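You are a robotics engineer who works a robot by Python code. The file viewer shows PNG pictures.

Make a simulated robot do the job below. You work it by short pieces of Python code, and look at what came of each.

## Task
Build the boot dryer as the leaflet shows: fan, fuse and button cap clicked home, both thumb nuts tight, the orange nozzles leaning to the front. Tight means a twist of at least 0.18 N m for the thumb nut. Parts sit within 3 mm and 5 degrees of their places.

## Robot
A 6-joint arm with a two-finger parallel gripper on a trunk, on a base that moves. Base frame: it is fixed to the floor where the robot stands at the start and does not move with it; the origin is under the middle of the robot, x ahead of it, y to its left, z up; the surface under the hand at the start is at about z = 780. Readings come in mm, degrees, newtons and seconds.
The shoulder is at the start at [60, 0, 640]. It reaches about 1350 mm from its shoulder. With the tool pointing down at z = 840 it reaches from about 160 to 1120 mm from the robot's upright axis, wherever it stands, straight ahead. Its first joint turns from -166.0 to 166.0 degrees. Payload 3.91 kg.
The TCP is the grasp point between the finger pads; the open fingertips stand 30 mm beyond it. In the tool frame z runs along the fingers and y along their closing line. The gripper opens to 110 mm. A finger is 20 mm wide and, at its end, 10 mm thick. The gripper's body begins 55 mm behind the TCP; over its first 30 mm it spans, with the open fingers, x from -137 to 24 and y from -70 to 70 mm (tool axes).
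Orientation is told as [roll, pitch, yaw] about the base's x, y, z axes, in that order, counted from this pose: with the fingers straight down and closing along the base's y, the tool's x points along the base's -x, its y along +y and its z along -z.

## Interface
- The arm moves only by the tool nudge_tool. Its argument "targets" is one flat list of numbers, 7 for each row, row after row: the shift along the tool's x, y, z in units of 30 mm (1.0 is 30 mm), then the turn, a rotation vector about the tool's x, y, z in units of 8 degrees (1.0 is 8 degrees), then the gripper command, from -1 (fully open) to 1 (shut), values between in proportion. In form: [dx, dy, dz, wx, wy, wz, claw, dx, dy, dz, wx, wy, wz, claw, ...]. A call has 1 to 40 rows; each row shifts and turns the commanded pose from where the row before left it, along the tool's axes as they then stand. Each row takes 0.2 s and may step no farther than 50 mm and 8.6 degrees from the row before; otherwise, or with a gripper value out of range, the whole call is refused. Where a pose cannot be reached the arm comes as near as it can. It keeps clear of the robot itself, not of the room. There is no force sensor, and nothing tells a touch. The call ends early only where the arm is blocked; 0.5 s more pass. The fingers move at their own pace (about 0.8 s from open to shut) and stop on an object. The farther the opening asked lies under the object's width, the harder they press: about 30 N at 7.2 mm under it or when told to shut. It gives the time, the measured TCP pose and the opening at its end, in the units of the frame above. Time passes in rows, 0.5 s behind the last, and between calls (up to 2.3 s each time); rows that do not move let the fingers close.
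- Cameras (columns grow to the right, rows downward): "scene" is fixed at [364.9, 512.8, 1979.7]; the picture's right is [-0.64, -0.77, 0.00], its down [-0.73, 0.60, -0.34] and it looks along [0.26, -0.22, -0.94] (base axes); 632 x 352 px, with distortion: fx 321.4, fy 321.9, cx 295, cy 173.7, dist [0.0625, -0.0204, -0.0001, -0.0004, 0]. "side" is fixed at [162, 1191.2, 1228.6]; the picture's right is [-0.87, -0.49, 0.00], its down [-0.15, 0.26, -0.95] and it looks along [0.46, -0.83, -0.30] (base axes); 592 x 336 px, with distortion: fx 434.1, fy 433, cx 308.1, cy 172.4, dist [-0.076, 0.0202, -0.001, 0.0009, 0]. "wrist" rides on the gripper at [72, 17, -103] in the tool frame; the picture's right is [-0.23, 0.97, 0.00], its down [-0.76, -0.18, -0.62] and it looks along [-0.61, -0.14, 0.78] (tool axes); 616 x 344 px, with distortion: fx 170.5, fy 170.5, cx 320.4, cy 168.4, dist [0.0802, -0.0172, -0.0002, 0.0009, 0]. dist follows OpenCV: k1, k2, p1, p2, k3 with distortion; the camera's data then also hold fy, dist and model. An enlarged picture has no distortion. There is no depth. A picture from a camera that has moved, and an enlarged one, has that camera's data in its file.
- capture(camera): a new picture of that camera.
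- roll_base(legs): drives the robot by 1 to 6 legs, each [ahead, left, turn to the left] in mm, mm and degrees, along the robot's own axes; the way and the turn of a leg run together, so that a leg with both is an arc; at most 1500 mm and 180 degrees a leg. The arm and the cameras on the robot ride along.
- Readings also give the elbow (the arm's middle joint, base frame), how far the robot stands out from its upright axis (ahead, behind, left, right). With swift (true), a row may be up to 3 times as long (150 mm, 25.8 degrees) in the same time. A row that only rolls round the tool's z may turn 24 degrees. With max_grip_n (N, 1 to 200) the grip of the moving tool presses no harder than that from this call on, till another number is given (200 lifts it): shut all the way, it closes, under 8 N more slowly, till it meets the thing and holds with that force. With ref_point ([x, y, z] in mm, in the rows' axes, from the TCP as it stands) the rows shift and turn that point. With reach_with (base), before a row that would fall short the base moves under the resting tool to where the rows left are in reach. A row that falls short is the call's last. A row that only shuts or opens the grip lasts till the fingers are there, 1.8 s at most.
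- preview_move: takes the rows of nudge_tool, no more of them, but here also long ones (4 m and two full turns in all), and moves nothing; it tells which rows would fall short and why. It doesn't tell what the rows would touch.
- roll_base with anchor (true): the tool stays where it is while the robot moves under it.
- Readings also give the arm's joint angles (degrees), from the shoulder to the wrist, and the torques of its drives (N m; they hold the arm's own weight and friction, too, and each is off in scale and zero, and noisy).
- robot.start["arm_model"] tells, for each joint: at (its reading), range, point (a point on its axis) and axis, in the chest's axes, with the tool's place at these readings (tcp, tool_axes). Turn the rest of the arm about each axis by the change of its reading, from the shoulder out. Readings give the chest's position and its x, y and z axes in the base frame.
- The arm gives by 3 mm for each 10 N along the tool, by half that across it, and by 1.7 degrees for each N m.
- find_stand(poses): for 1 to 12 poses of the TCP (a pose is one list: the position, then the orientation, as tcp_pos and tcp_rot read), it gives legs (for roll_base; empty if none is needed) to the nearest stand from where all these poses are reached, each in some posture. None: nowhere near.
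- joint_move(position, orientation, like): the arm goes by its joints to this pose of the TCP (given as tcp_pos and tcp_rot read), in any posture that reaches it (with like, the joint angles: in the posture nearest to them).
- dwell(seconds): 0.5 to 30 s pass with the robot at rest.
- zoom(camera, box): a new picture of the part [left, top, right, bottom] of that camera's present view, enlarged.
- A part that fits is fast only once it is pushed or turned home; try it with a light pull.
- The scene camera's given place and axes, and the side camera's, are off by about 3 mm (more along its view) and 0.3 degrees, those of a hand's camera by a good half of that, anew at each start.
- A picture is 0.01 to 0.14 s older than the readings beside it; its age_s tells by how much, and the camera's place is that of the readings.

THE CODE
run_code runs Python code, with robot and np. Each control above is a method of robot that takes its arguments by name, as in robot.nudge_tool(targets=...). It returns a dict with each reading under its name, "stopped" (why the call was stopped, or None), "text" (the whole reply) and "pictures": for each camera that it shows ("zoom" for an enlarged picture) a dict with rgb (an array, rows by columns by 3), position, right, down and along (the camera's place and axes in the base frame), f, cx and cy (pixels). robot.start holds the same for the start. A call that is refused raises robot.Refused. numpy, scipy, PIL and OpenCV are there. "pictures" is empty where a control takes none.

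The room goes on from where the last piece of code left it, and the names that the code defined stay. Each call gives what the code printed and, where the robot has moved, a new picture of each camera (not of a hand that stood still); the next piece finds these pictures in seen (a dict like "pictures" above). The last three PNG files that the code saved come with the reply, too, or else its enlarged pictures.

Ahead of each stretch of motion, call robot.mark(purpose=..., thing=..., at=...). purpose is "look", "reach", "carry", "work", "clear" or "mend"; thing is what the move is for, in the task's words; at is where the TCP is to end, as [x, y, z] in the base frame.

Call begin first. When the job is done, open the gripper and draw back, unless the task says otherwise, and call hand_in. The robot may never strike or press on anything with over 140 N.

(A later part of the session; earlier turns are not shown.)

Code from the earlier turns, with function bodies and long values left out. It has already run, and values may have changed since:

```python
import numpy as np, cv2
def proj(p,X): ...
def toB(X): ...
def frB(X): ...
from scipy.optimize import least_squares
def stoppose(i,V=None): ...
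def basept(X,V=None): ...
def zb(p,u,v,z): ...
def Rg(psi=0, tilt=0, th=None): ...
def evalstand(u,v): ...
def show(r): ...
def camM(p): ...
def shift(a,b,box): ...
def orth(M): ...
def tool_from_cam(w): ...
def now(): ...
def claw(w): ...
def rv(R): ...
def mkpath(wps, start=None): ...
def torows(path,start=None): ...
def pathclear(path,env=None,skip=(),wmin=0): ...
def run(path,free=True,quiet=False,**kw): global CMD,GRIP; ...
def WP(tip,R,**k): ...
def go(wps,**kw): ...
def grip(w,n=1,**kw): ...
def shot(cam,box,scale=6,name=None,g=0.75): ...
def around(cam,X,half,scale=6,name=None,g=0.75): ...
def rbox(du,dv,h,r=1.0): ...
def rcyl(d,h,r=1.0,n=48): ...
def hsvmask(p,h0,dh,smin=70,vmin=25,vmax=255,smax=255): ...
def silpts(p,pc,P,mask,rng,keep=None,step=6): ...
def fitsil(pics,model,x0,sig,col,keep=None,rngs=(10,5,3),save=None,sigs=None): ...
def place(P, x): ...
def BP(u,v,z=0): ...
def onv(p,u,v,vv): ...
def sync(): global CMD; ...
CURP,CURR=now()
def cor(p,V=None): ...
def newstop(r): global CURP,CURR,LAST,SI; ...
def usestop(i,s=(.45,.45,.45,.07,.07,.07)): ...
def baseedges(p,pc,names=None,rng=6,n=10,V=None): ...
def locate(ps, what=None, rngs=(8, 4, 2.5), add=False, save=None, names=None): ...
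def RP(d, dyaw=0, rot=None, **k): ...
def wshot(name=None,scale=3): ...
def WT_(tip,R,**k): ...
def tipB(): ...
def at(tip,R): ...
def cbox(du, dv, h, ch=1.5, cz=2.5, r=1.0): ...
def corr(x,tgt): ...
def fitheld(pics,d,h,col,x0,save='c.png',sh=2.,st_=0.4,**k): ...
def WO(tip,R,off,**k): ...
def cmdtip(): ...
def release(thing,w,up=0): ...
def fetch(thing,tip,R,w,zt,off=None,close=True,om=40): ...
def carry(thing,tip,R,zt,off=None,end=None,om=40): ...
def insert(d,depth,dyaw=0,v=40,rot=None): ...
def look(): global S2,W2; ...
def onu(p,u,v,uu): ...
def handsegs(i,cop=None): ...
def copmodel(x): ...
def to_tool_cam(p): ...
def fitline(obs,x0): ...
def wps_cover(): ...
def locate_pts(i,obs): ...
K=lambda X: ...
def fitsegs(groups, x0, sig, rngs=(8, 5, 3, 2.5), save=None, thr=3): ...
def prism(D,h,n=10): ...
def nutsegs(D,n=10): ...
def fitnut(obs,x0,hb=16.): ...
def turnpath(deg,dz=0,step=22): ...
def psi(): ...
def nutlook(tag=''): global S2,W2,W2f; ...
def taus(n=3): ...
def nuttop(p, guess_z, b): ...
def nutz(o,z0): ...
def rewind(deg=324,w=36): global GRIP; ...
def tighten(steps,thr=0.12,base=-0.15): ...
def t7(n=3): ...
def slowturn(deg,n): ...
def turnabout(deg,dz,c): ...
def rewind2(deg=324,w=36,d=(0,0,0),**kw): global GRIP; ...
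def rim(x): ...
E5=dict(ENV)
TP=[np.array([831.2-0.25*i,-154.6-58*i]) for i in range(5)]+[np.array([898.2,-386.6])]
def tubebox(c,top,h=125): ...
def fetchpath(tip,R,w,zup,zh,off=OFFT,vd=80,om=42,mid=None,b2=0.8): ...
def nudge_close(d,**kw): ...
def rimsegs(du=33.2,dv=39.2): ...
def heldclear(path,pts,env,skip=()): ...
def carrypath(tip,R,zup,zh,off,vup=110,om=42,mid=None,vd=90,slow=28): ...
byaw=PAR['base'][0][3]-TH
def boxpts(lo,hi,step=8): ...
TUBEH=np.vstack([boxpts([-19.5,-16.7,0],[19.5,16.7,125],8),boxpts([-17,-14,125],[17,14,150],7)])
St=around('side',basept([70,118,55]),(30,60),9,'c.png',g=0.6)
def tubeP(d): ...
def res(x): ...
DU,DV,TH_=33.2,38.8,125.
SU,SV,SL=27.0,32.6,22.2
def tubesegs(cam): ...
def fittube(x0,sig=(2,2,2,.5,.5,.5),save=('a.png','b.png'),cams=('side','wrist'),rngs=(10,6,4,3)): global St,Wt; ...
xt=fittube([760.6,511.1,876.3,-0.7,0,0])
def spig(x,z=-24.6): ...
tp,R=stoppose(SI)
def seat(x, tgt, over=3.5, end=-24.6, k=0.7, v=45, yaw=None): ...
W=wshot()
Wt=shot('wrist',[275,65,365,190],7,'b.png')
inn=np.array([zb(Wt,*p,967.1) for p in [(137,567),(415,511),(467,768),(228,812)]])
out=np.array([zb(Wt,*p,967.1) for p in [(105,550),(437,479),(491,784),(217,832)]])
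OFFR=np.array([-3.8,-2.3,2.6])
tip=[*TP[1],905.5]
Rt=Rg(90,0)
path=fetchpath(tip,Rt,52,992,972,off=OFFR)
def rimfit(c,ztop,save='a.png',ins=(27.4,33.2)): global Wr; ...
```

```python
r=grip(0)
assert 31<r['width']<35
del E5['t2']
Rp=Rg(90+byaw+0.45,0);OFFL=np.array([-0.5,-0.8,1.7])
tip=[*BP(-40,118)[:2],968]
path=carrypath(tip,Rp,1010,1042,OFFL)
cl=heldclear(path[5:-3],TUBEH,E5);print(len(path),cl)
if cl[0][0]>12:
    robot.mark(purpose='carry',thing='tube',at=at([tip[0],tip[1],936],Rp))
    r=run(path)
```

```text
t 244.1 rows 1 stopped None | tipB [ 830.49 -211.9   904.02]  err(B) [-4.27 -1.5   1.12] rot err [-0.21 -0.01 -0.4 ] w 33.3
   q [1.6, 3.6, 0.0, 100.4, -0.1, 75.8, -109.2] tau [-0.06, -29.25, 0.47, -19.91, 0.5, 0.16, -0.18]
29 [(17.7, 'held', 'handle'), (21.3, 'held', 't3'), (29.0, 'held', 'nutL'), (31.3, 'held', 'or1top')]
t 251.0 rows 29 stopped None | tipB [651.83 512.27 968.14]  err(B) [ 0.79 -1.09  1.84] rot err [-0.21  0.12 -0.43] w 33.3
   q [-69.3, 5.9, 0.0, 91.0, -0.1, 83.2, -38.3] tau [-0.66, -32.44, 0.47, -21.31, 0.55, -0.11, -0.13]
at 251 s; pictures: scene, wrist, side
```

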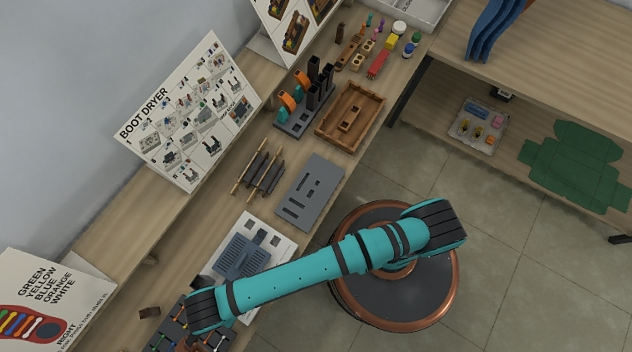

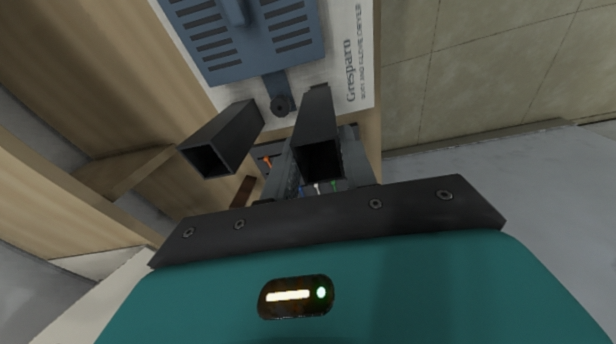

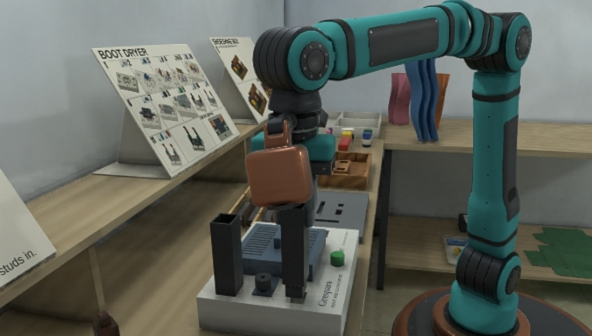

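```python
W=wshot();locate(W)
def guess(zs=124.):
    tp,R=stoppose(SI);return [*toB(tp+R@np.array([0,0,zs])),byaw,0,0]
xt=fittube(guess())
print('spigot end',spig(xt),'socket',BP(-40,118))
tp,R=stoppose(SI);print('shoulder in tool',R.T@(frB(xt[:3])-tp))
```

```text
stop101 [-0.63  0.05  0.88 -0.01  0.01  0.01] +- [0.32 0.33 0.26 0.09 0.09 0.08] n 39 med 0.05
  seen tip [651.24 512.51 969.02]  minus cmd [ 0.14 -0.95  2.72] [-0.22  0.13 -0.42]
[650.98 512.   874.25  -0.74  -0.07  -0.1 ] +- [0.07 0.07 0.09 0.17 0.08 0.08] 
  res [-0.37 -0.21  0.05 -0.11  0.11 -0.04 -0.19 -0.28 -0.22 -0.03 -0.09]
spigot end [651.  512.  849.7] socket [650.6 512.7 842. ]
shoulder in tool [  0.2   0.  124.8]
at 251 s; pictures: a.png, b.png
```

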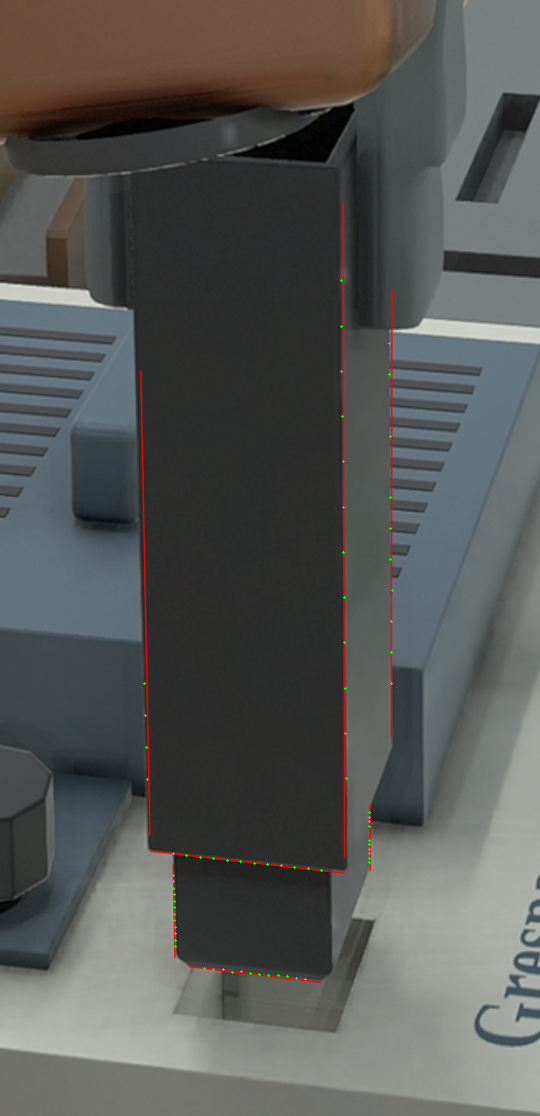

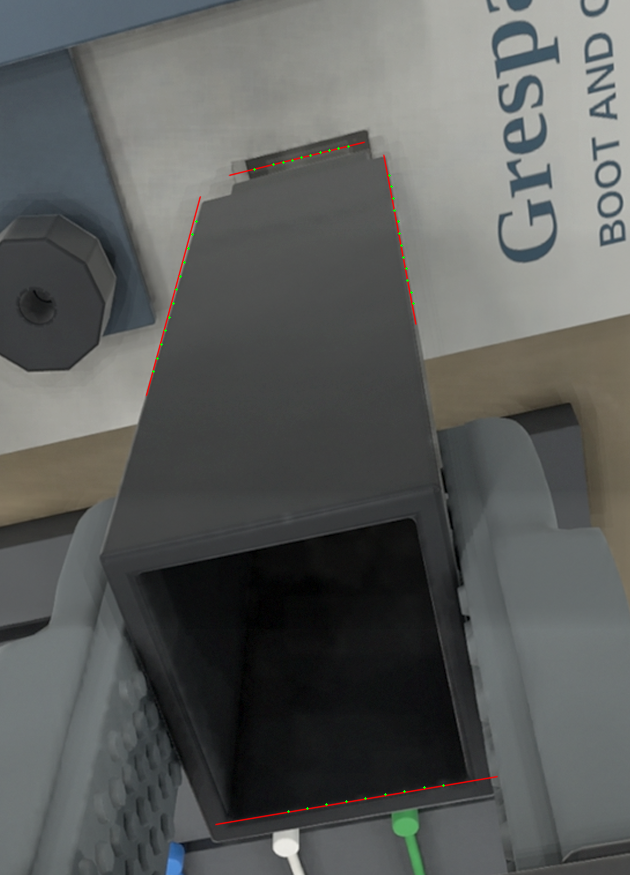

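```python
DIMS=[33.2,38.9,125,26.8,32.2,22.2]
def cornerfit(obs,x0,sig=(3,3,3,.6,.6,.6),dims=None):
    P=tubeP(dims or DIMS);x0=np.array(x0,float)
    def res(x):
        r=[(x-x0)/np.array(sig)]
        for p,k,uv in obs:
            pc=cor(p);X=place(P[k][None],x);r.append((proj(pc,X)[0]-uv)*np.linalg.norm(X[0]-pc['position'])/pc['f']/0.25)
        return np.concatenate(r)
    s=least_squares(res,x0,loss='soft_l1')
    with np.printoptions(precision=2): print(s.x,'res mm',s.fun[6:]*0.25)
    return s.x
Wz=around('wrist',basept([-40,101,10]),(20,12),30,'b.png',g=0.6)
obs=[(Wt,'sBR',(201,203)),(Wt,'sFR',(386,156)),(Wt,'pBR',(234,184)),(Wt,'tBR',(102,557)),(Wt,'tFR',(436,485)),(Wt,'tFL',(493,793)),(Wt,'tBL',(213,841)),
(St,'sBL',(148,850)),(St,'sFL',(346,871)),(St,'sFR',(391,745)),(St,'tFL',(338,167)),(St,'pBL',(177,958)),(St,'pFL',(331,972))]
xt=cornerfit(obs,guess())
print('spigot end',spig(xt),'socket',BP(-40,118))
print('socket seen',[zb(St,*p,842).round(1) for p in [(173,1013),(336,1031),(375,920)]],[zb(Wt,*p,842).round(1) for p in [(232,162),(369,129)]])
```

```text
[650.67 513.28 875.42  -0.3   -0.01   0.38] res mm [ 0.46 -0.19 -0.26  0.16 -0.21  0.04 -0.11  0.08  0.09  0.32  0.17 -0.15 -0.02 -0.23  0.37 -0.01 -0.1  -0.18 -0.1   0.63 -0.1  -0.09 -0.04 -0.3
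  0.19  0.17]
spigot end [650.5 513.3 850.8] socket [650.6 512.7 842. ]
socket seen [array([664.8, 529.4, 842. ]), array([636.6, 529.3, 842. ]), array([636.4, 495.6, 842. ])] [array([664.2, 495.5, 842. ]), array([636., 496., 842.])]
at 251 s; pictures: b.png
```

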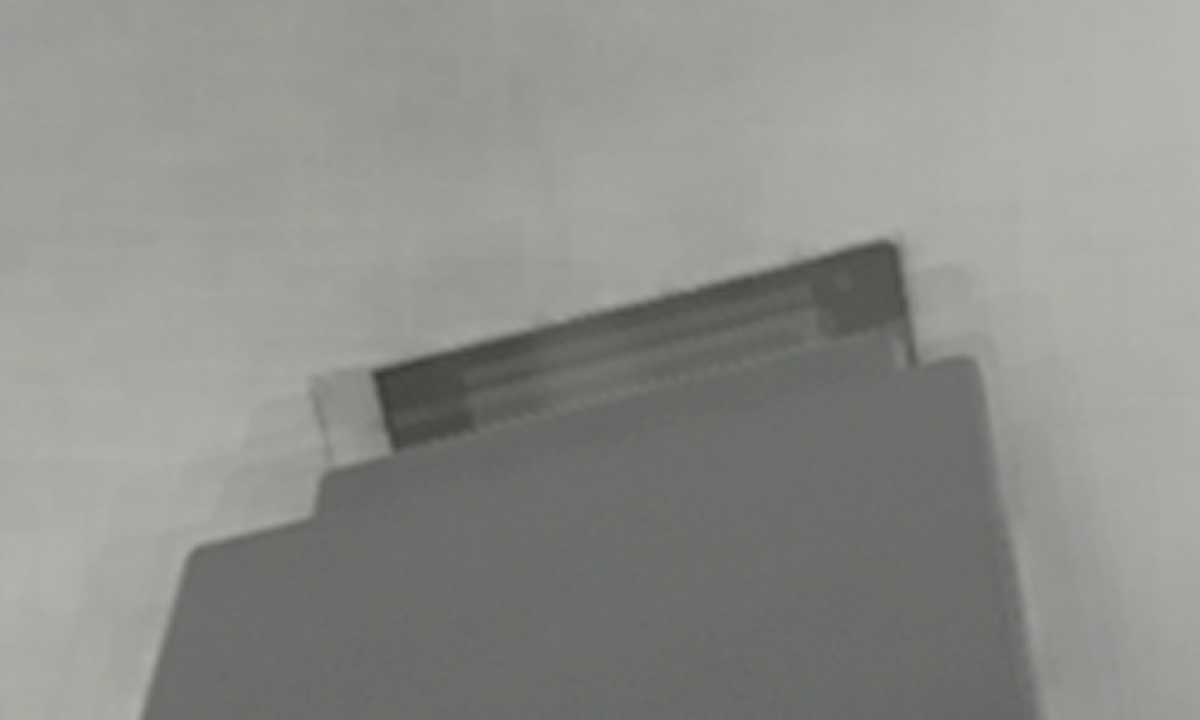

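```python
seat(xt,BP(-40,118),over=4,k=0.5)
W=wshot();locate(W)
St=around('side',frB([690,512,890]),(60,62),8,'a.png',g=0.6)
```

```text
shift [-0.3  -0.62] rot [ 0.01 -0.19  0.  ] dyaw -0.06 gap 8.8 depth 37.4
t 252.7 rows 7 stopped None | tipB [650.78 511.25 935.61]  err(B) [-0.09 -1.53  6.75] rot err [-0.13 -0.13 -0.4 ] w 33.4
   q [-69.4, 5.9, 0.0, 94.5, -0.3, 79.4, -38.2] tau [-0.87, -25.48, 0.38, -15.47, 0.94, 0.12, -0.18]
stop102 [-0.75  0.08  0.08  0.01  0.05  0.01] +- [0.28 0.29 0.23 0.09 0.09 0.08] n 38 med 0.04
  seen tip [650.06 511.57 935.69]  minus cmd [-0.73 -1.27  6.83] [-0.11 -0.09 -0.39]
at 253 s; pictures: scene, wrist, side, a.png
```

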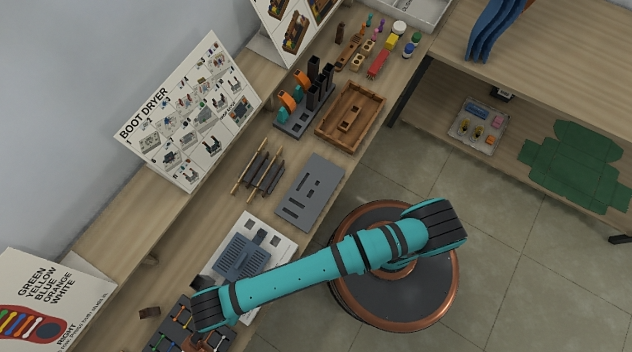

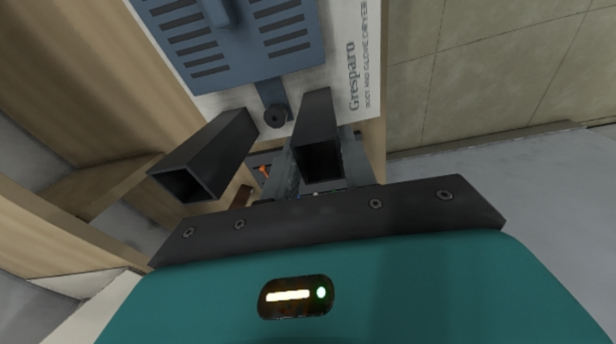

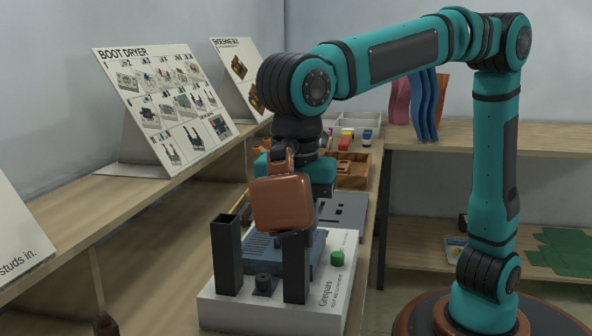

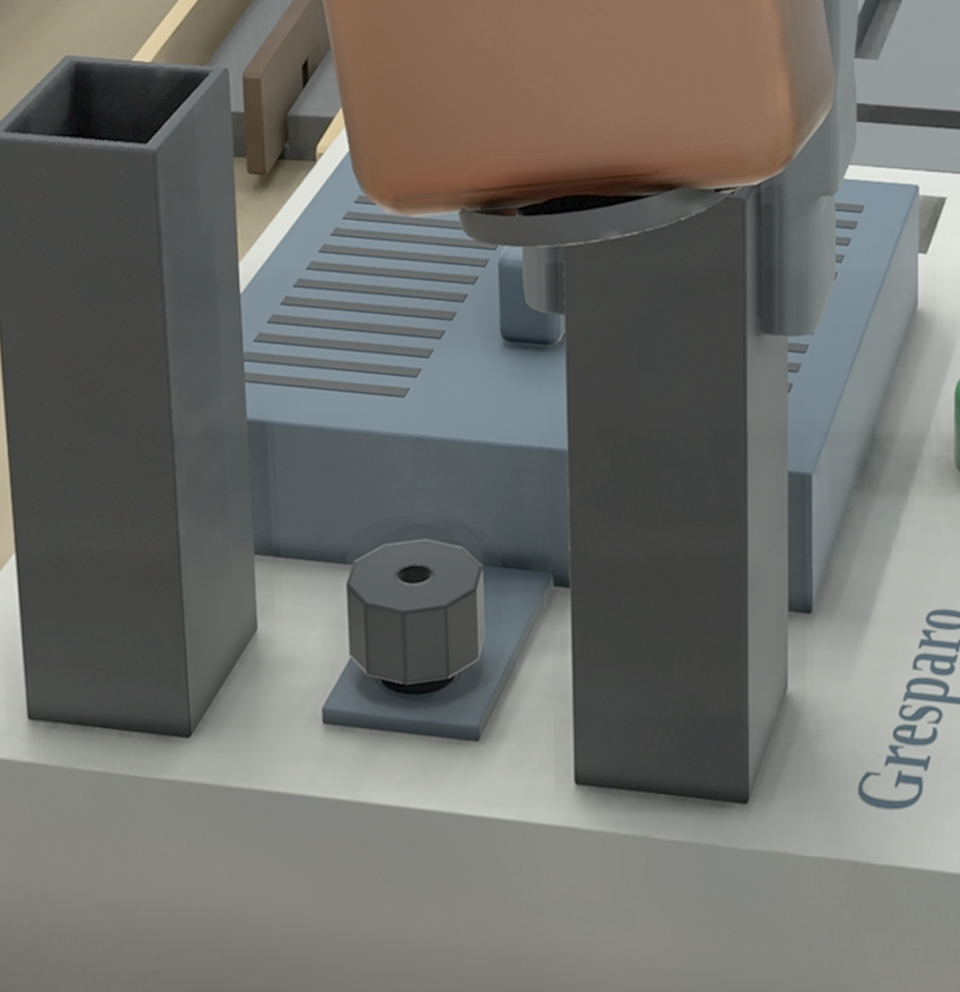

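```python
print('ring under the outrigger',onv(St,550,245,511+125).round(0),'tip z 935.7')
release('tube',50,up=3)
E5['LF']=tubebox(BP(-40,118),967)
OFFR=np.array([-4.0,-2.8,2.2])
tip=[*TP[2],905.5]
path=fetchpath(tip,Rt,52,992,972,off=OFFR)
print(pathclear(path,E5))
robot.mark(purpose='reach',thing='tube',at=at(tip,Rt))
r=run(path)
d=rimfit(TP[2],936,ins=(27.9,33.7))
```

```text
ring under the outrigger [ 642.  636. 1007.] tip z 935.7
t 253.3 rows 2 stopped None | tipB [650.45 512.53 932.58]  err(B) [-0.39 -0.21  0.72] rot err [-0.19 -0.09 -0.37] w 50.4
[(5.3, 'fingers', 't3'), (8.1, 'fingers', 'LF'), (16.5, 'fingers', 'teal2top'), (30.7, 'fingers', 't4')]
t 259.6 rows 26 stopped None | tipB [ 830.79 -268.94  904.59]  err(B) [-3.95 -1.23  1.29] rot err [ 0.18 -0.06 -0.33] w 51.8
   q [6.5, 5.6, 0.0, 97.9, 0.2, 76.3, -114.3] tau [-0.41, -31.91, 0.28, -20.54, 0.54, 0.12, -0.13]
[ 830.58 -270.4   937.09   -0.29] +- [0.1  0.25 0.34 0.43] 
  res [-0.13 -0.02 -0.08 -0.26  0.04]
rim - tip [-0.2 -1.5 32.5]
at 260 s; pictures: scene, wrist, side, a.png
```

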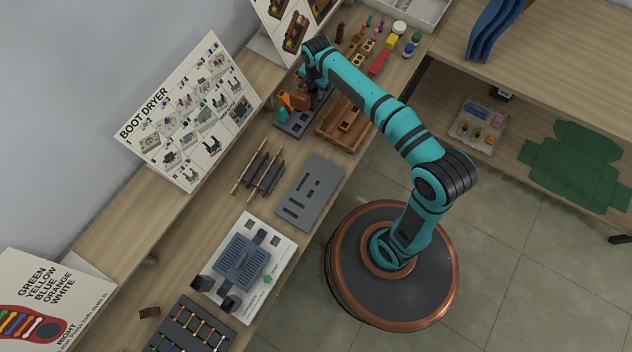

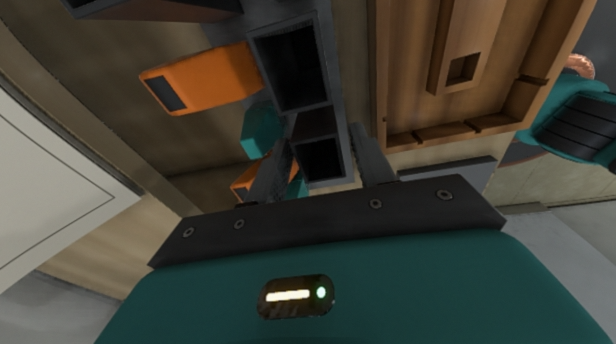

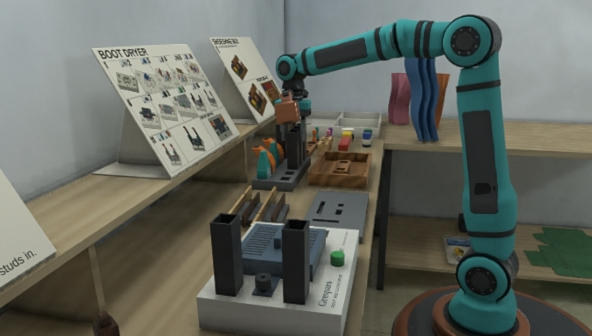

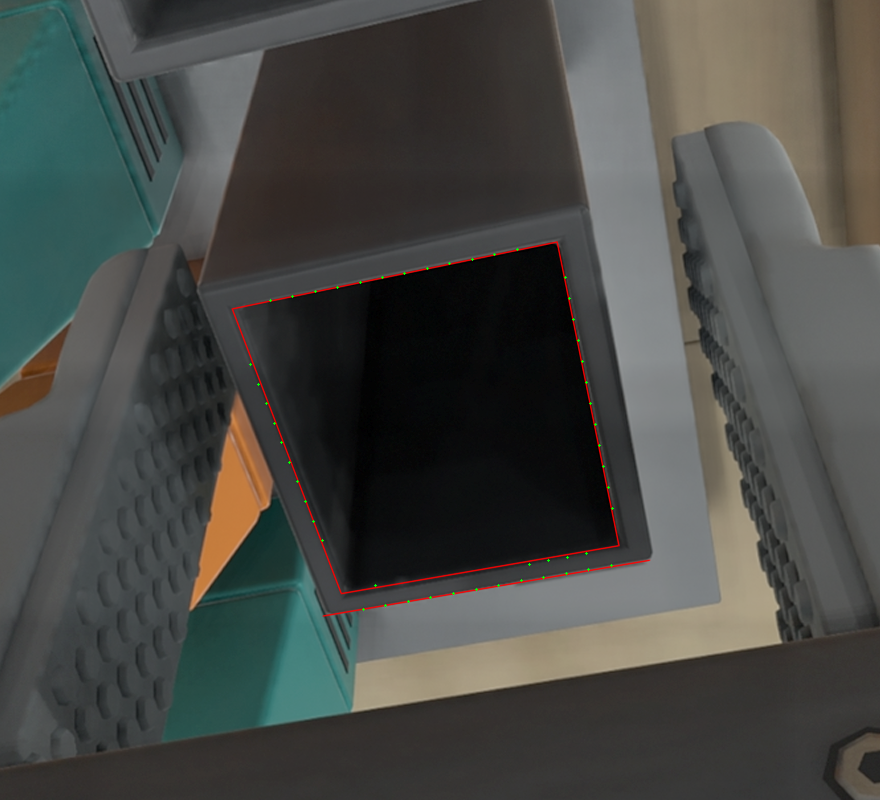

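```python
r=grip(0)
assert 31<r['width']<35
del E5['t3']
OFFL=np.array([-0.6,-0.5,2.4])
tip=np.array([*BP(-40,-118)[:2],967])-[0,-1.0,0]
path=carrypath(tip,Rp,985,998,OFFL)
cl=heldclear(path[5:-3],TUBEH,E5);print(len(path),cl)
if cl[0][0]>12:
    robot.mark(purpose='carry',thing='tube',at=at([tip[0],tip[1],935.5],Rp))
    r=run(path)
```

```text
t 260.9 rows 1 stopped None | tipB [ 829.96 -271.1   905.67]  err(B) [-4.78 -3.3   2.37] rot err [ 0.01 -0.07 -0.35] w 33.5
   q [6.5, 5.6, 0.0, 97.9, 0.1, 76.2, -114.3] tau [0.78, -32.16, 1.68, -20.04, 0.52, 0.38, -0.15]
21 [(22.0, 'held', 'nutR'), (32.8, 'held', 'base'), (33.5, 'held', 'slats'), (36.4, 'held', 'or1top')]
t 266.4 rows 21 stopped None | tipB [649.54 278.39 965.9 ]  err(B) [0.08 0.26 1.3 ] rot err [-0.09  0.01 -0.39] w 33.5
   q [-52.3, -9.7, 0.0, 107.7, -0.1, 81.9, -55.4] tau [-0.12, -16.46, 0.53, -20.82, 0.63, 0.06, -0.23]
at 266 s; pictures: scene, wrist, side
```

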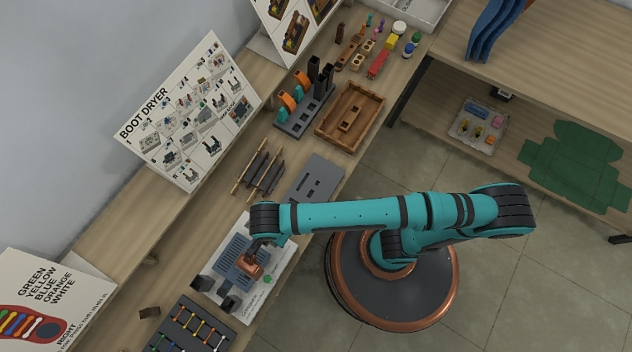

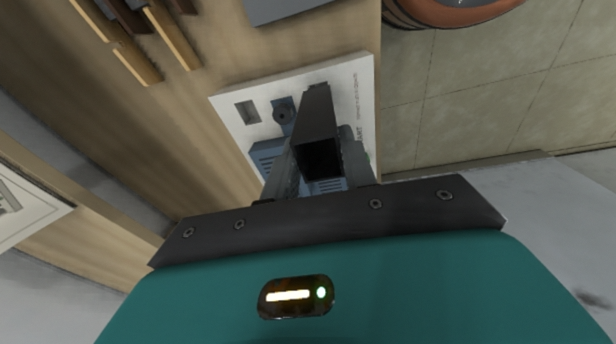

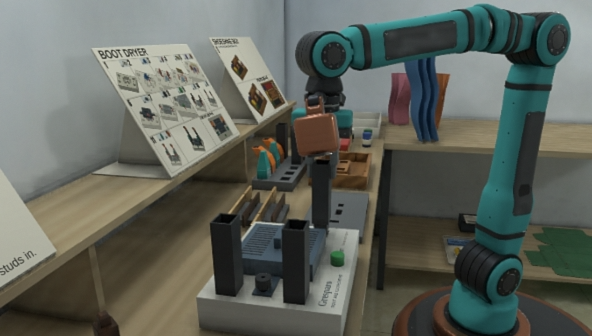

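```python
W=wshot();locate(W)
def tubepics(c,z0=842,dims=None):
    global Wt,St,Wz
    Wt=shot('wrist',[275,65,365,190],7,'a.png',g=0.6)
    St=around('side',frB([c[0],c[1],z0+75]),(32,62),9,'b.png',g=0.6)
    Wz=around('wrist',frB([c[0],c[1]-17,z0+10]),(20,12),24,'c.png',g=0.6)
    g=guess(123.5);P=tubeP(dims or DIMS)
    for p,nm,ks in [(Wt,'Wt',['sBR','sFR','pBR','pFR','tBR','tFR','tFL','tBL']),(St,'St',['sBL','sFL','sFR','pBL','pFL','pFR','tBL','tFL']),(Wz,'Wz',['sBR','sFR','pBR','pFR'])]:
        print(nm,{k:tuple(proj(cor(p),place(P[k][None],g))[0].round().astype(int).tolist()) for k in ks})
tubepics(BP(-40,-118))
```

```text
stop106 [-0.59 -0.49  0.45  0.    0.    0.07] +- [0.31 0.23 0.23 0.09 0.09 0.05] n 109 med 0.08
  seen tip [648.82 278.1  966.35]  minus cmd [-0.64 -0.06  1.75] [-0.08  0.01 -0.32]
Wt {'sBR': (200, 196), 'sFR': (382, 151), 'pBR': (229, 178), 'pFR': (364, 145), 'tBR': (100, 550), 'tFR': (439, 481), 'tFL': (495, 786), 'tBL': (212, 834)}
St {'sBL': (198, 771), 'sFL': (345, 783), 'sFR': (371, 715), 'pBL': (214, 857), 'pFL': (332, 867), 'pFR': (353, 808), 'tBL': (199, 234), 'tFL': (353, 242)}
Wz {'sBR': (163, 439), 'sFR': (787, 285), 'pBR': (264, 379), 'pFR': (726, 265)}
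at 266 s; pictures: a.png, b.png, c.png
```

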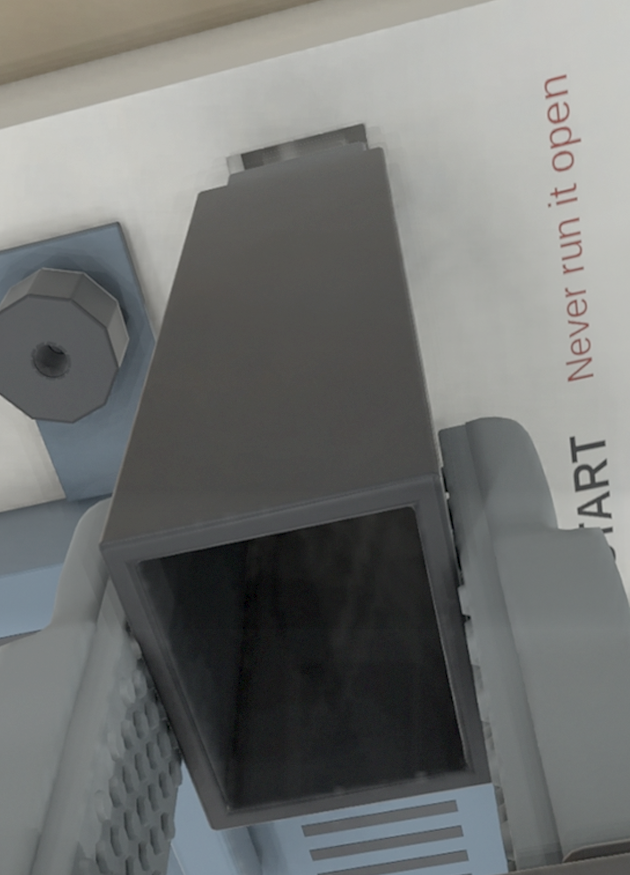

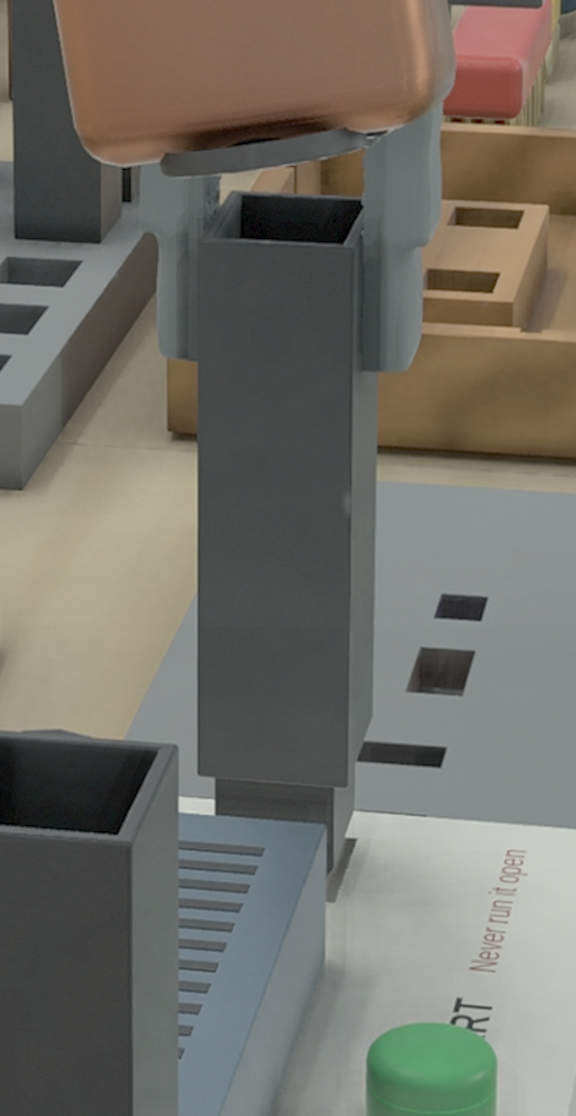

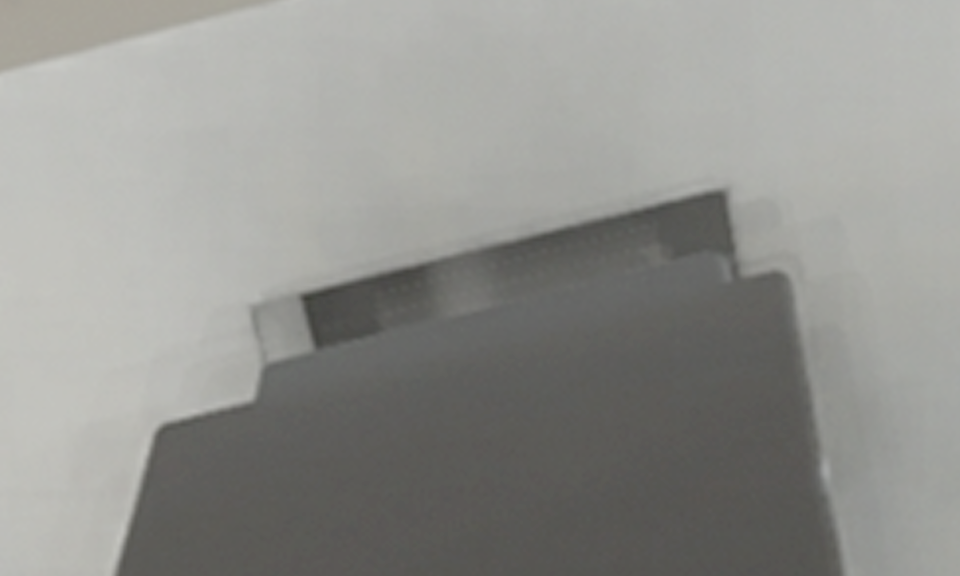

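```python
obs=[(Wz,'sBR',(157,428)),(Wz,'sFR',(790,268)),(Wz,'pBR',(264,365)),(Wz,'pFR',(724,251)),(Wt,'tBR',(103,546)),(Wt,'tFR',(437,474)),(Wt,'tFL',(492,781)),(Wt,'tBL',(213,829)),
(St,'sBL',(198,775)),(St,'sFL',(347,786)),(St,'sFR',(372,719)),(St,'tFL',(353,246)),(St,'tBL',(198,239))]
xt=cornerfit(obs,guess())
tg=BP(-40,-118);print('spigot end',spig(xt),'socket',tg,[zb(Wz,*p,842).round(1) for p in [(251,306),(727,187)]])
if np.abs(spig(xt)[:2]-tg[:2]).max()<2:
    seat(xt,tg,over=4,k=0.5)
    W=wshot();locate(W)
    Wt=shot('wrist',[275,65,365,190],7,'a.png',g=0.6)
```

```text
[648.69 277.54 871.88  -0.32  -0.19   0.07] res mm [ 0.38 -0.12 -0.21  0.17  0.03  0.04  0.09 -0.05 -0.21 -0.01  0.01  0.19  0.18 -0.1  -0.08 -0.11  0.17  0.01 -0.24  0.17 -0.19 -0.37 -0.05  0.13
  0.18 -0.14]
spigot end [648.7 277.5 847.3] socket [648.9 276.7 842. ] [array([662.8, 259.7, 842. ]), array([634.5, 259.9, 842. ])]
shift [ 0.14 -0.99] rot [ 0.1  -0.03  0.  ] dyaw -0.05 gap 5.3 depth 33.9
t 268.2 rows 7 stopped None | tipB [649.33 276.81 936.51]  err(B) [-0.42 -0.42  5.81] rot err [ 0.11 -0.27 -0.34] w 33.5
   q [-52.1, -9.6, 0.0, 110.8, 0.0, 78.5, -55.6] tau [-0.22, -11.99, 0.53, -15.15, 0.31, 0.61, -0.11]
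stop107 [-0.85 -0.36 -0.11 -0.03  0.04  0.05] +- [0.27 0.18 0.21 0.09 0.09 0.05] n 108 med 0.1
  seen tip [648.38 276.73 936.41]  minus cmd [-1.22 -0.45  5.71] [ 0.1  -0.22 -0.28]
at 268 s; pictures: scene, wrist, side, a.png
```

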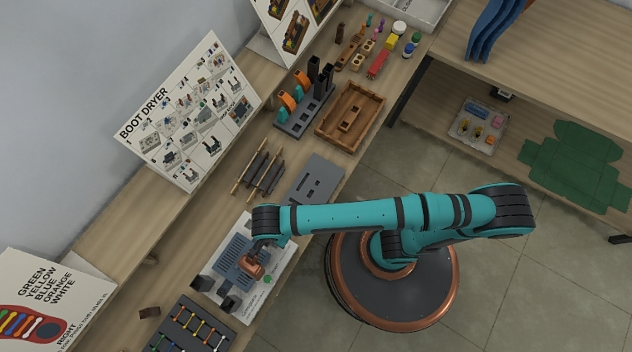

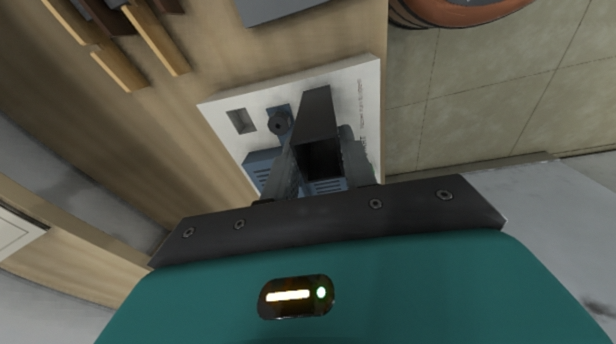

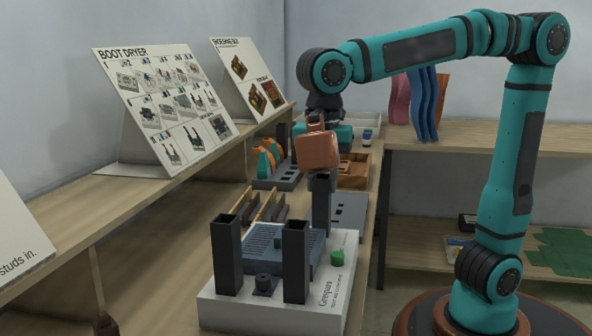

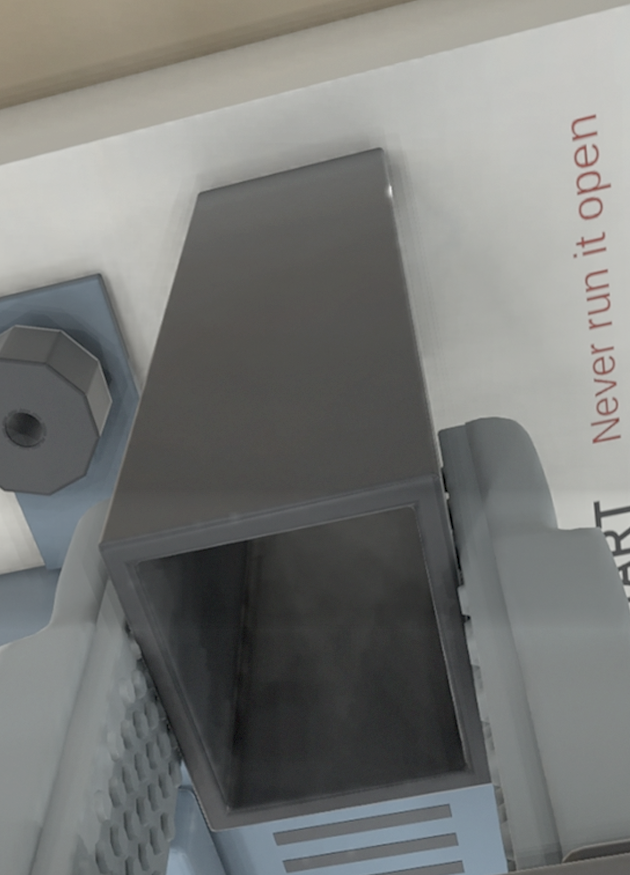

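```python
release('tube',50,up=3)
E5['RF']=tubebox(BP(-40,-118),967)
OFFR=np.array([-4.4,-2.4,2.0])
tip=[*TP[3],905.5]
path=fetchpath(tip,Rt,52,992,972,off=OFFR)
print(pathclear(path,E5))
robot.mark(purpose='reach',thing='tube',at=at(tip,Rt))
r=run(path)
d=rimfit(TP[3],936,ins=(27.9,33.7))
```

```text
t 268.8 rows 2 stopped None | tipB [649.65 277.28 934.54]  err(B) [-0.03  0.04  0.84] rot err [ 0.11 -0.15 -0.33] w 50.2
[(4.9, 'fingers', 't4'), (7.6, 'fingers', 'RF'), (16.2, 'fingers', 'or2top'), (30.1, 'fingers', 't6')]
t 274.6 rows 23 stopped None | tipB [ 830.67 -327.67  904.86]  err(B) [-4.34 -1.41  1.36] rot err [-0.11 -0.3  -0.25] w 51.3
   q [11.0, 7.9, 0.0, 95.1, 0.1, 76.5, -118.8] tau [-0.63, -34.97, 0.67, -20.98, 0.62, 0.19, -0.13]
[ 830.72 -329.05  937.35   -0.38] +- [0.1  0.25 0.34 0.43] 
  res [-0.08 -0.05 -0.07 -0.25  0.09]
rim - tip [ 0.1 -1.4 32.5]
at 275 s; pictures: scene, wrist, side, a.png
```

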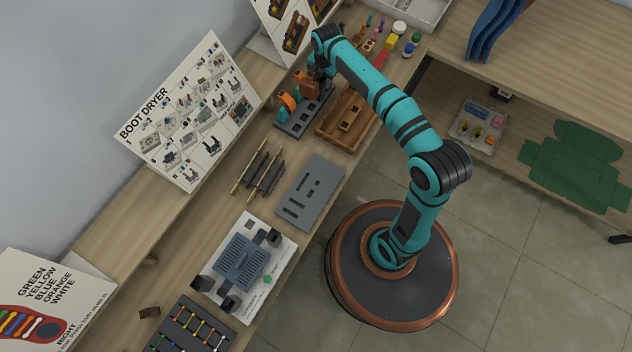

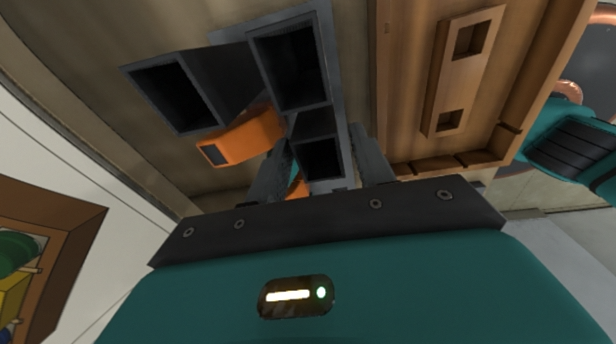

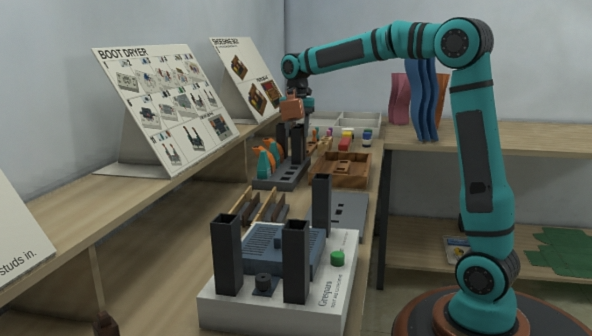

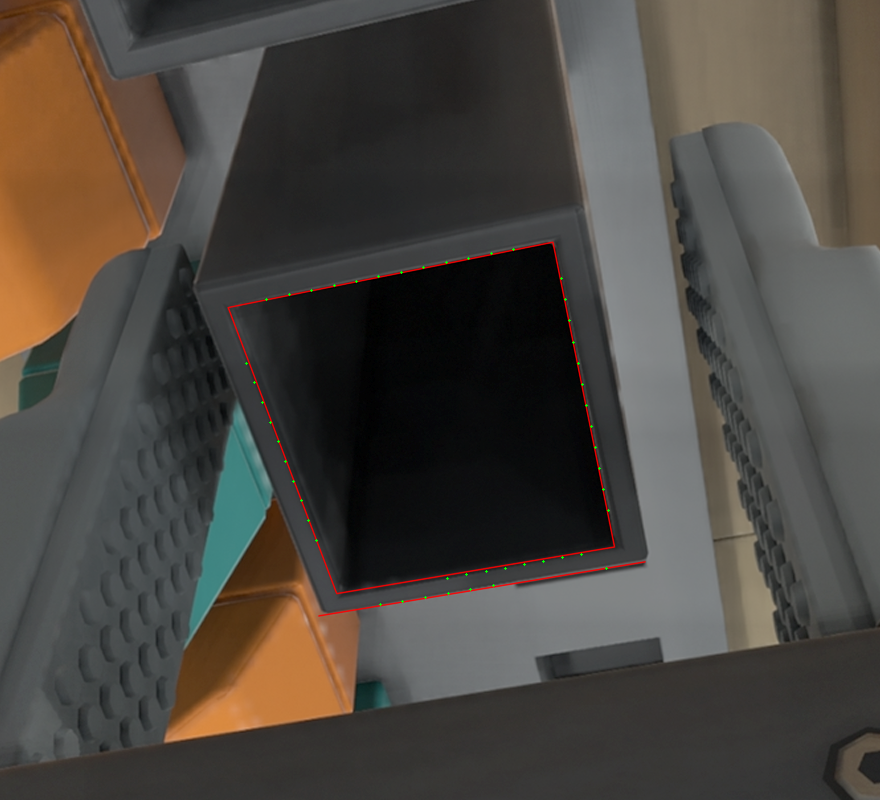

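```python
r=grip(0)
assert 31<r['width']<35
del E5['t4']
OFFL=np.array([-0.9,-0.5,1.8])
tip=np.array([*BP(70,-118)[:2],968])-[0,-0.5,0]
path=carrypath(tip,Rp,985,998,OFFL)
cl=heldclear(path[5:-3],TUBEH,E5);print(len(path),cl)
if cl[0][0]>12:
    robot.mark(purpose='carry',thing='tube',at=at([tip[0],tip[1],936.4],Rp))
    r=run(path)
```

```text
t 275.3 rows 1 stopped None | tipB [ 830.47 -327.79  905.09]  err(B) [-4.53 -1.57  1.59] rot err [-0.03 -0.27 -0.25] w 33.3
   q [11.0, 7.9, 0.0, 95.1, 0.1, 76.6, -118.9] tau [-0.18, -34.33, 0.12, -20.73, 0.43, 0.19, -0.12]
22 [(30.3, 'held', 'nutR'), (32.3, 'held', 'or2top'), (33.4, 'held', 'base'), (34.2, 'held', 'slats')]
t 280.7 rows 22 stopped None | tipB [760.56 276.99 966.79]  err(B) [0.65 0.2  0.59] rot err [-0.13 -0.28 -0.3 ] w 33.3
   q [-46.2, -0.8, 0.0, 98.6, -0.2, 81.8, -61.6] tau [-0.08, -27.02, 0.97, -21.48, 0.6, 0.19, -0.18]
at 281 s; pictures: scene, wrist, side
```

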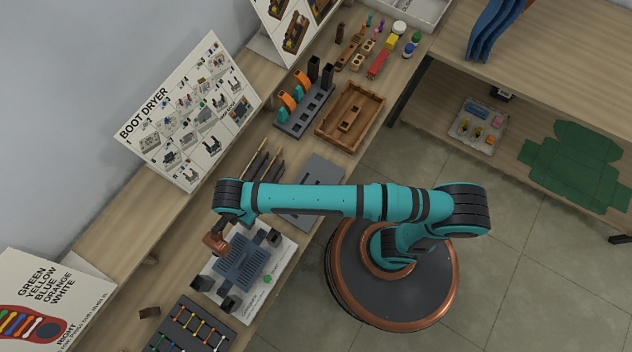

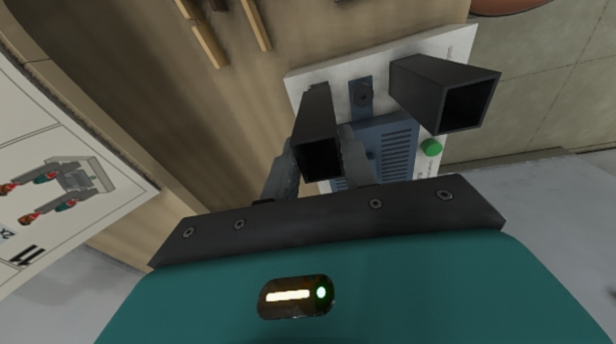

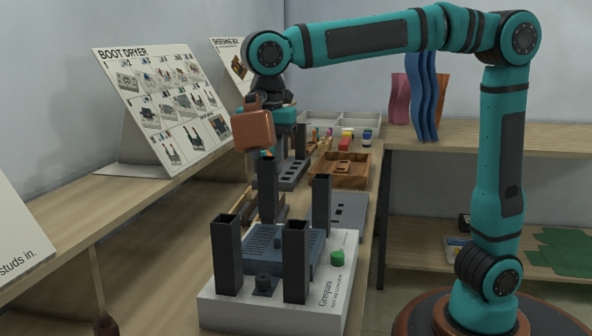

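```python
W=wshot();locate(W)
tubepics(BP(70,-118))
```

```text
stop111 [-0.76 -0.25  0.99  0.01  0.12  0.09] +- [0.35 0.26 0.39 0.09 0.09 0.06] n 42 med 0.08
  seen tip [759.7  277.01 967.77]  minus cmd [-0.06  0.15  1.57] [-0.09 -0.16 -0.2 ]
Wt {'sBR': (200, 196), 'sFR': (382, 151), 'pBR': (230, 178), 'pFR': (365, 145), 'tBR': (97, 550), 'tFR': (435, 482), 'tFL': (491, 787), 'tBL': (208, 834)}
St {'sBL': (193, 760), 'sFL': (334, 771), 'sFR': (378, 706), 'pBL': (214, 844), 'pFL': (327, 853), 'pFR': (363, 797), 'tBL': (173, 233), 'tFL': (320, 241)}
Wz {'sBR': (140, 444), 'sFR': (764, 292), 'pBR': (242, 384), 'pFR': (704, 271)}
at 281 s; pictures: a.png, b.png, c.png
```

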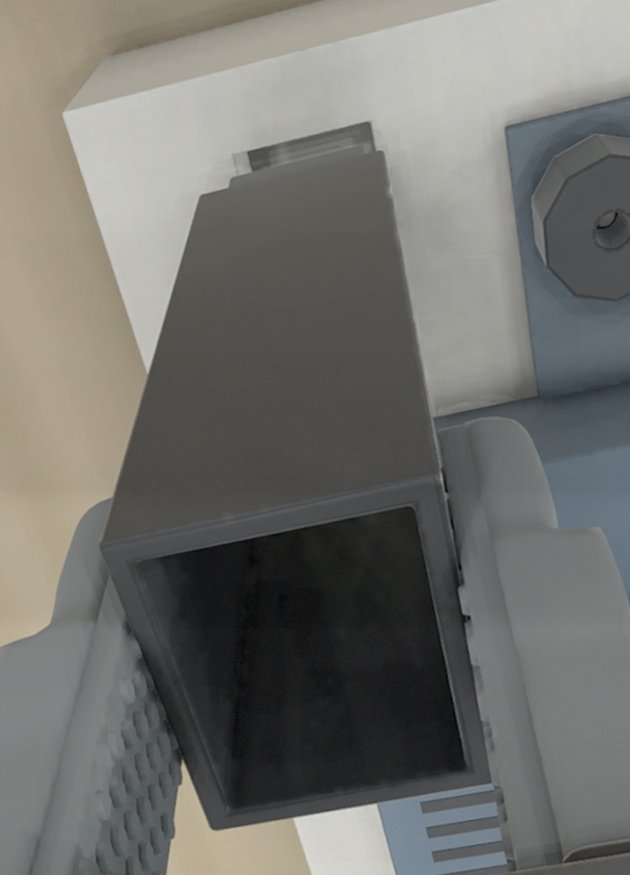

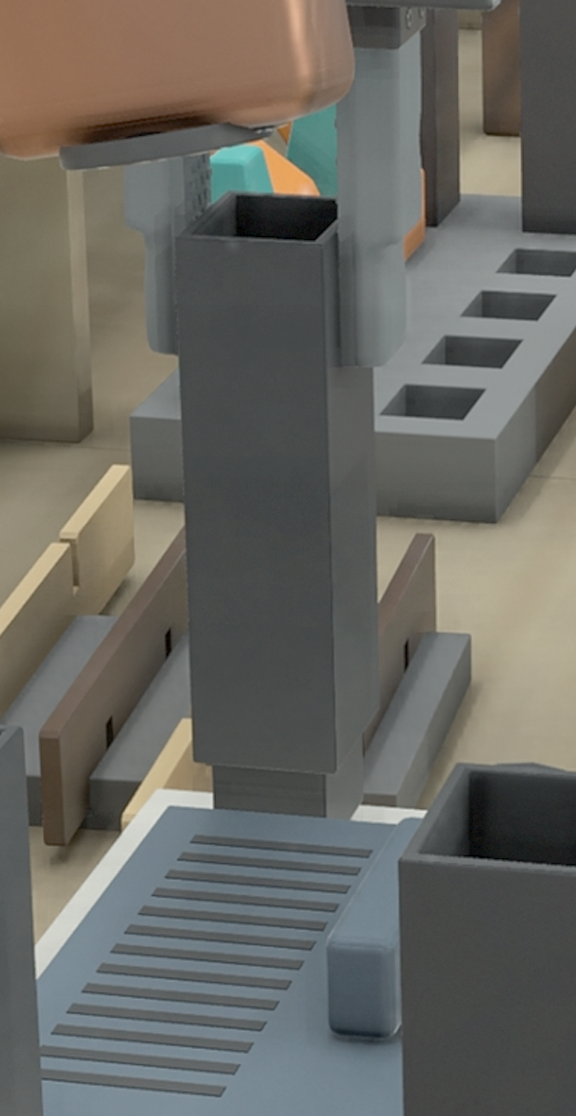

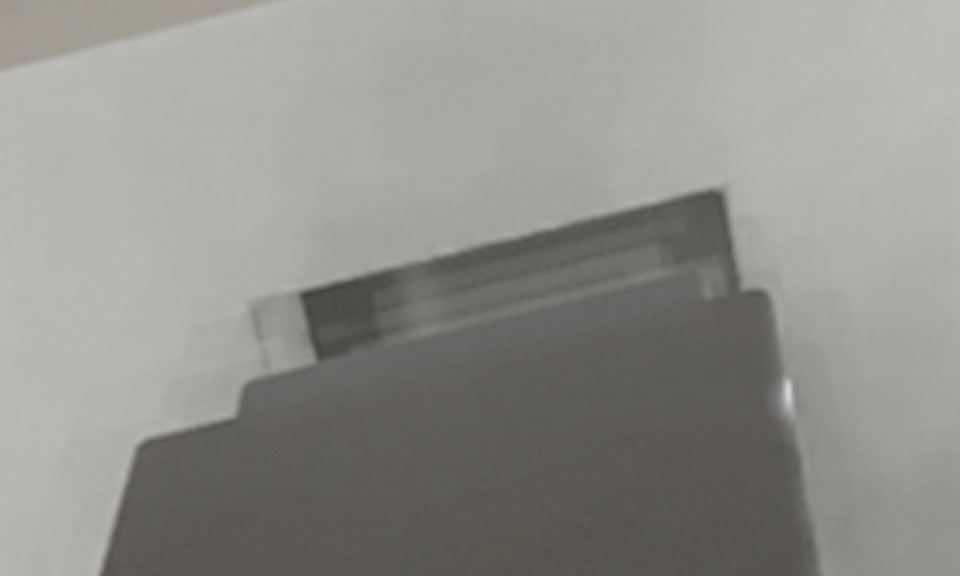

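```python
obs=[(Wz,'sBR',(139,441)),(Wz,'sFR',(769,287)),(Wz,'pBR',(244,382)),(Wz,'pFR',(701,267)),(Wt,'tBR',(103,546)),(Wt,'tFR',(437,474)),(Wt,'tFL',(492,781)),(Wt,'tBL',(213,829)),
(St,'sBL',(194,762)),(St,'sFL',(336,773)),(St,'tFL',(322,243)),(St,'tBL',(175,236))]
xt=cornerfit(obs,guess())
tg=BP(70,-118);print('spigot end',spig(xt),'socket',tg,[zb(Wz,*p,842).round(1) for p in [(250,302),(725,186)]])
if np.abs(spig(xt)[:2]-tg[:2]).max()<2.5:
    seat(xt,tg,over=4,k=0.5)
    W=wshot();locate(W)
    Wt=shot('wrist',[275,65,365,190],7,'a.png',g=0.6)
```

```text
[759.84 276.82 873.63  -0.22   0.06  -0.1 ] res mm [ 0.17 -0.01 -0.24 -0.04 -0.05 -0.02  0.19 -0.02 -0.3  -0.05  0.    0.14  0.21  0.05 -0.17  0.04  0.08  0.03 -0.23  0.13  0.07  0.11  0.13 -0.15]
spigot end [759.9 276.8 849. ] socket [758.9 275.9 842. ] [array([772.8, 258.7, 842. ]), array([744.5, 259. , 842. ])]
shift [-0.91 -0.92] rot [-0.03  0.05  0.  ] dyaw -0.1 gap 7.1 depth 35.7
t 282.4 rows 7 stopped None | tipB [758.91 274.74 936.14]  err(B) [-0.03 -1.18  5.6 ] rot err [-0.05 -0.19 -0.61] w 33.3
   q [-46.0, -0.7, 0.0, 101.9, -0.1, 78.5, -61.4] tau [-0.5, -21.19, 0.52, -16.26, 0.25, 0.47, -0.09]
stop112 [-0.64  0.41  0.37  0.03  0.05  0.09] +- [0.31 0.23 0.37 0.09 0.09 0.06] n 35 med 0.11
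  seen tip [758.41 275.34 936.52]  minus cmd [-0.44 -0.6   5.97] [-0.01 -0.15 -0.52]
at 282 s; pictures: scene, wrist, side, a.png
```

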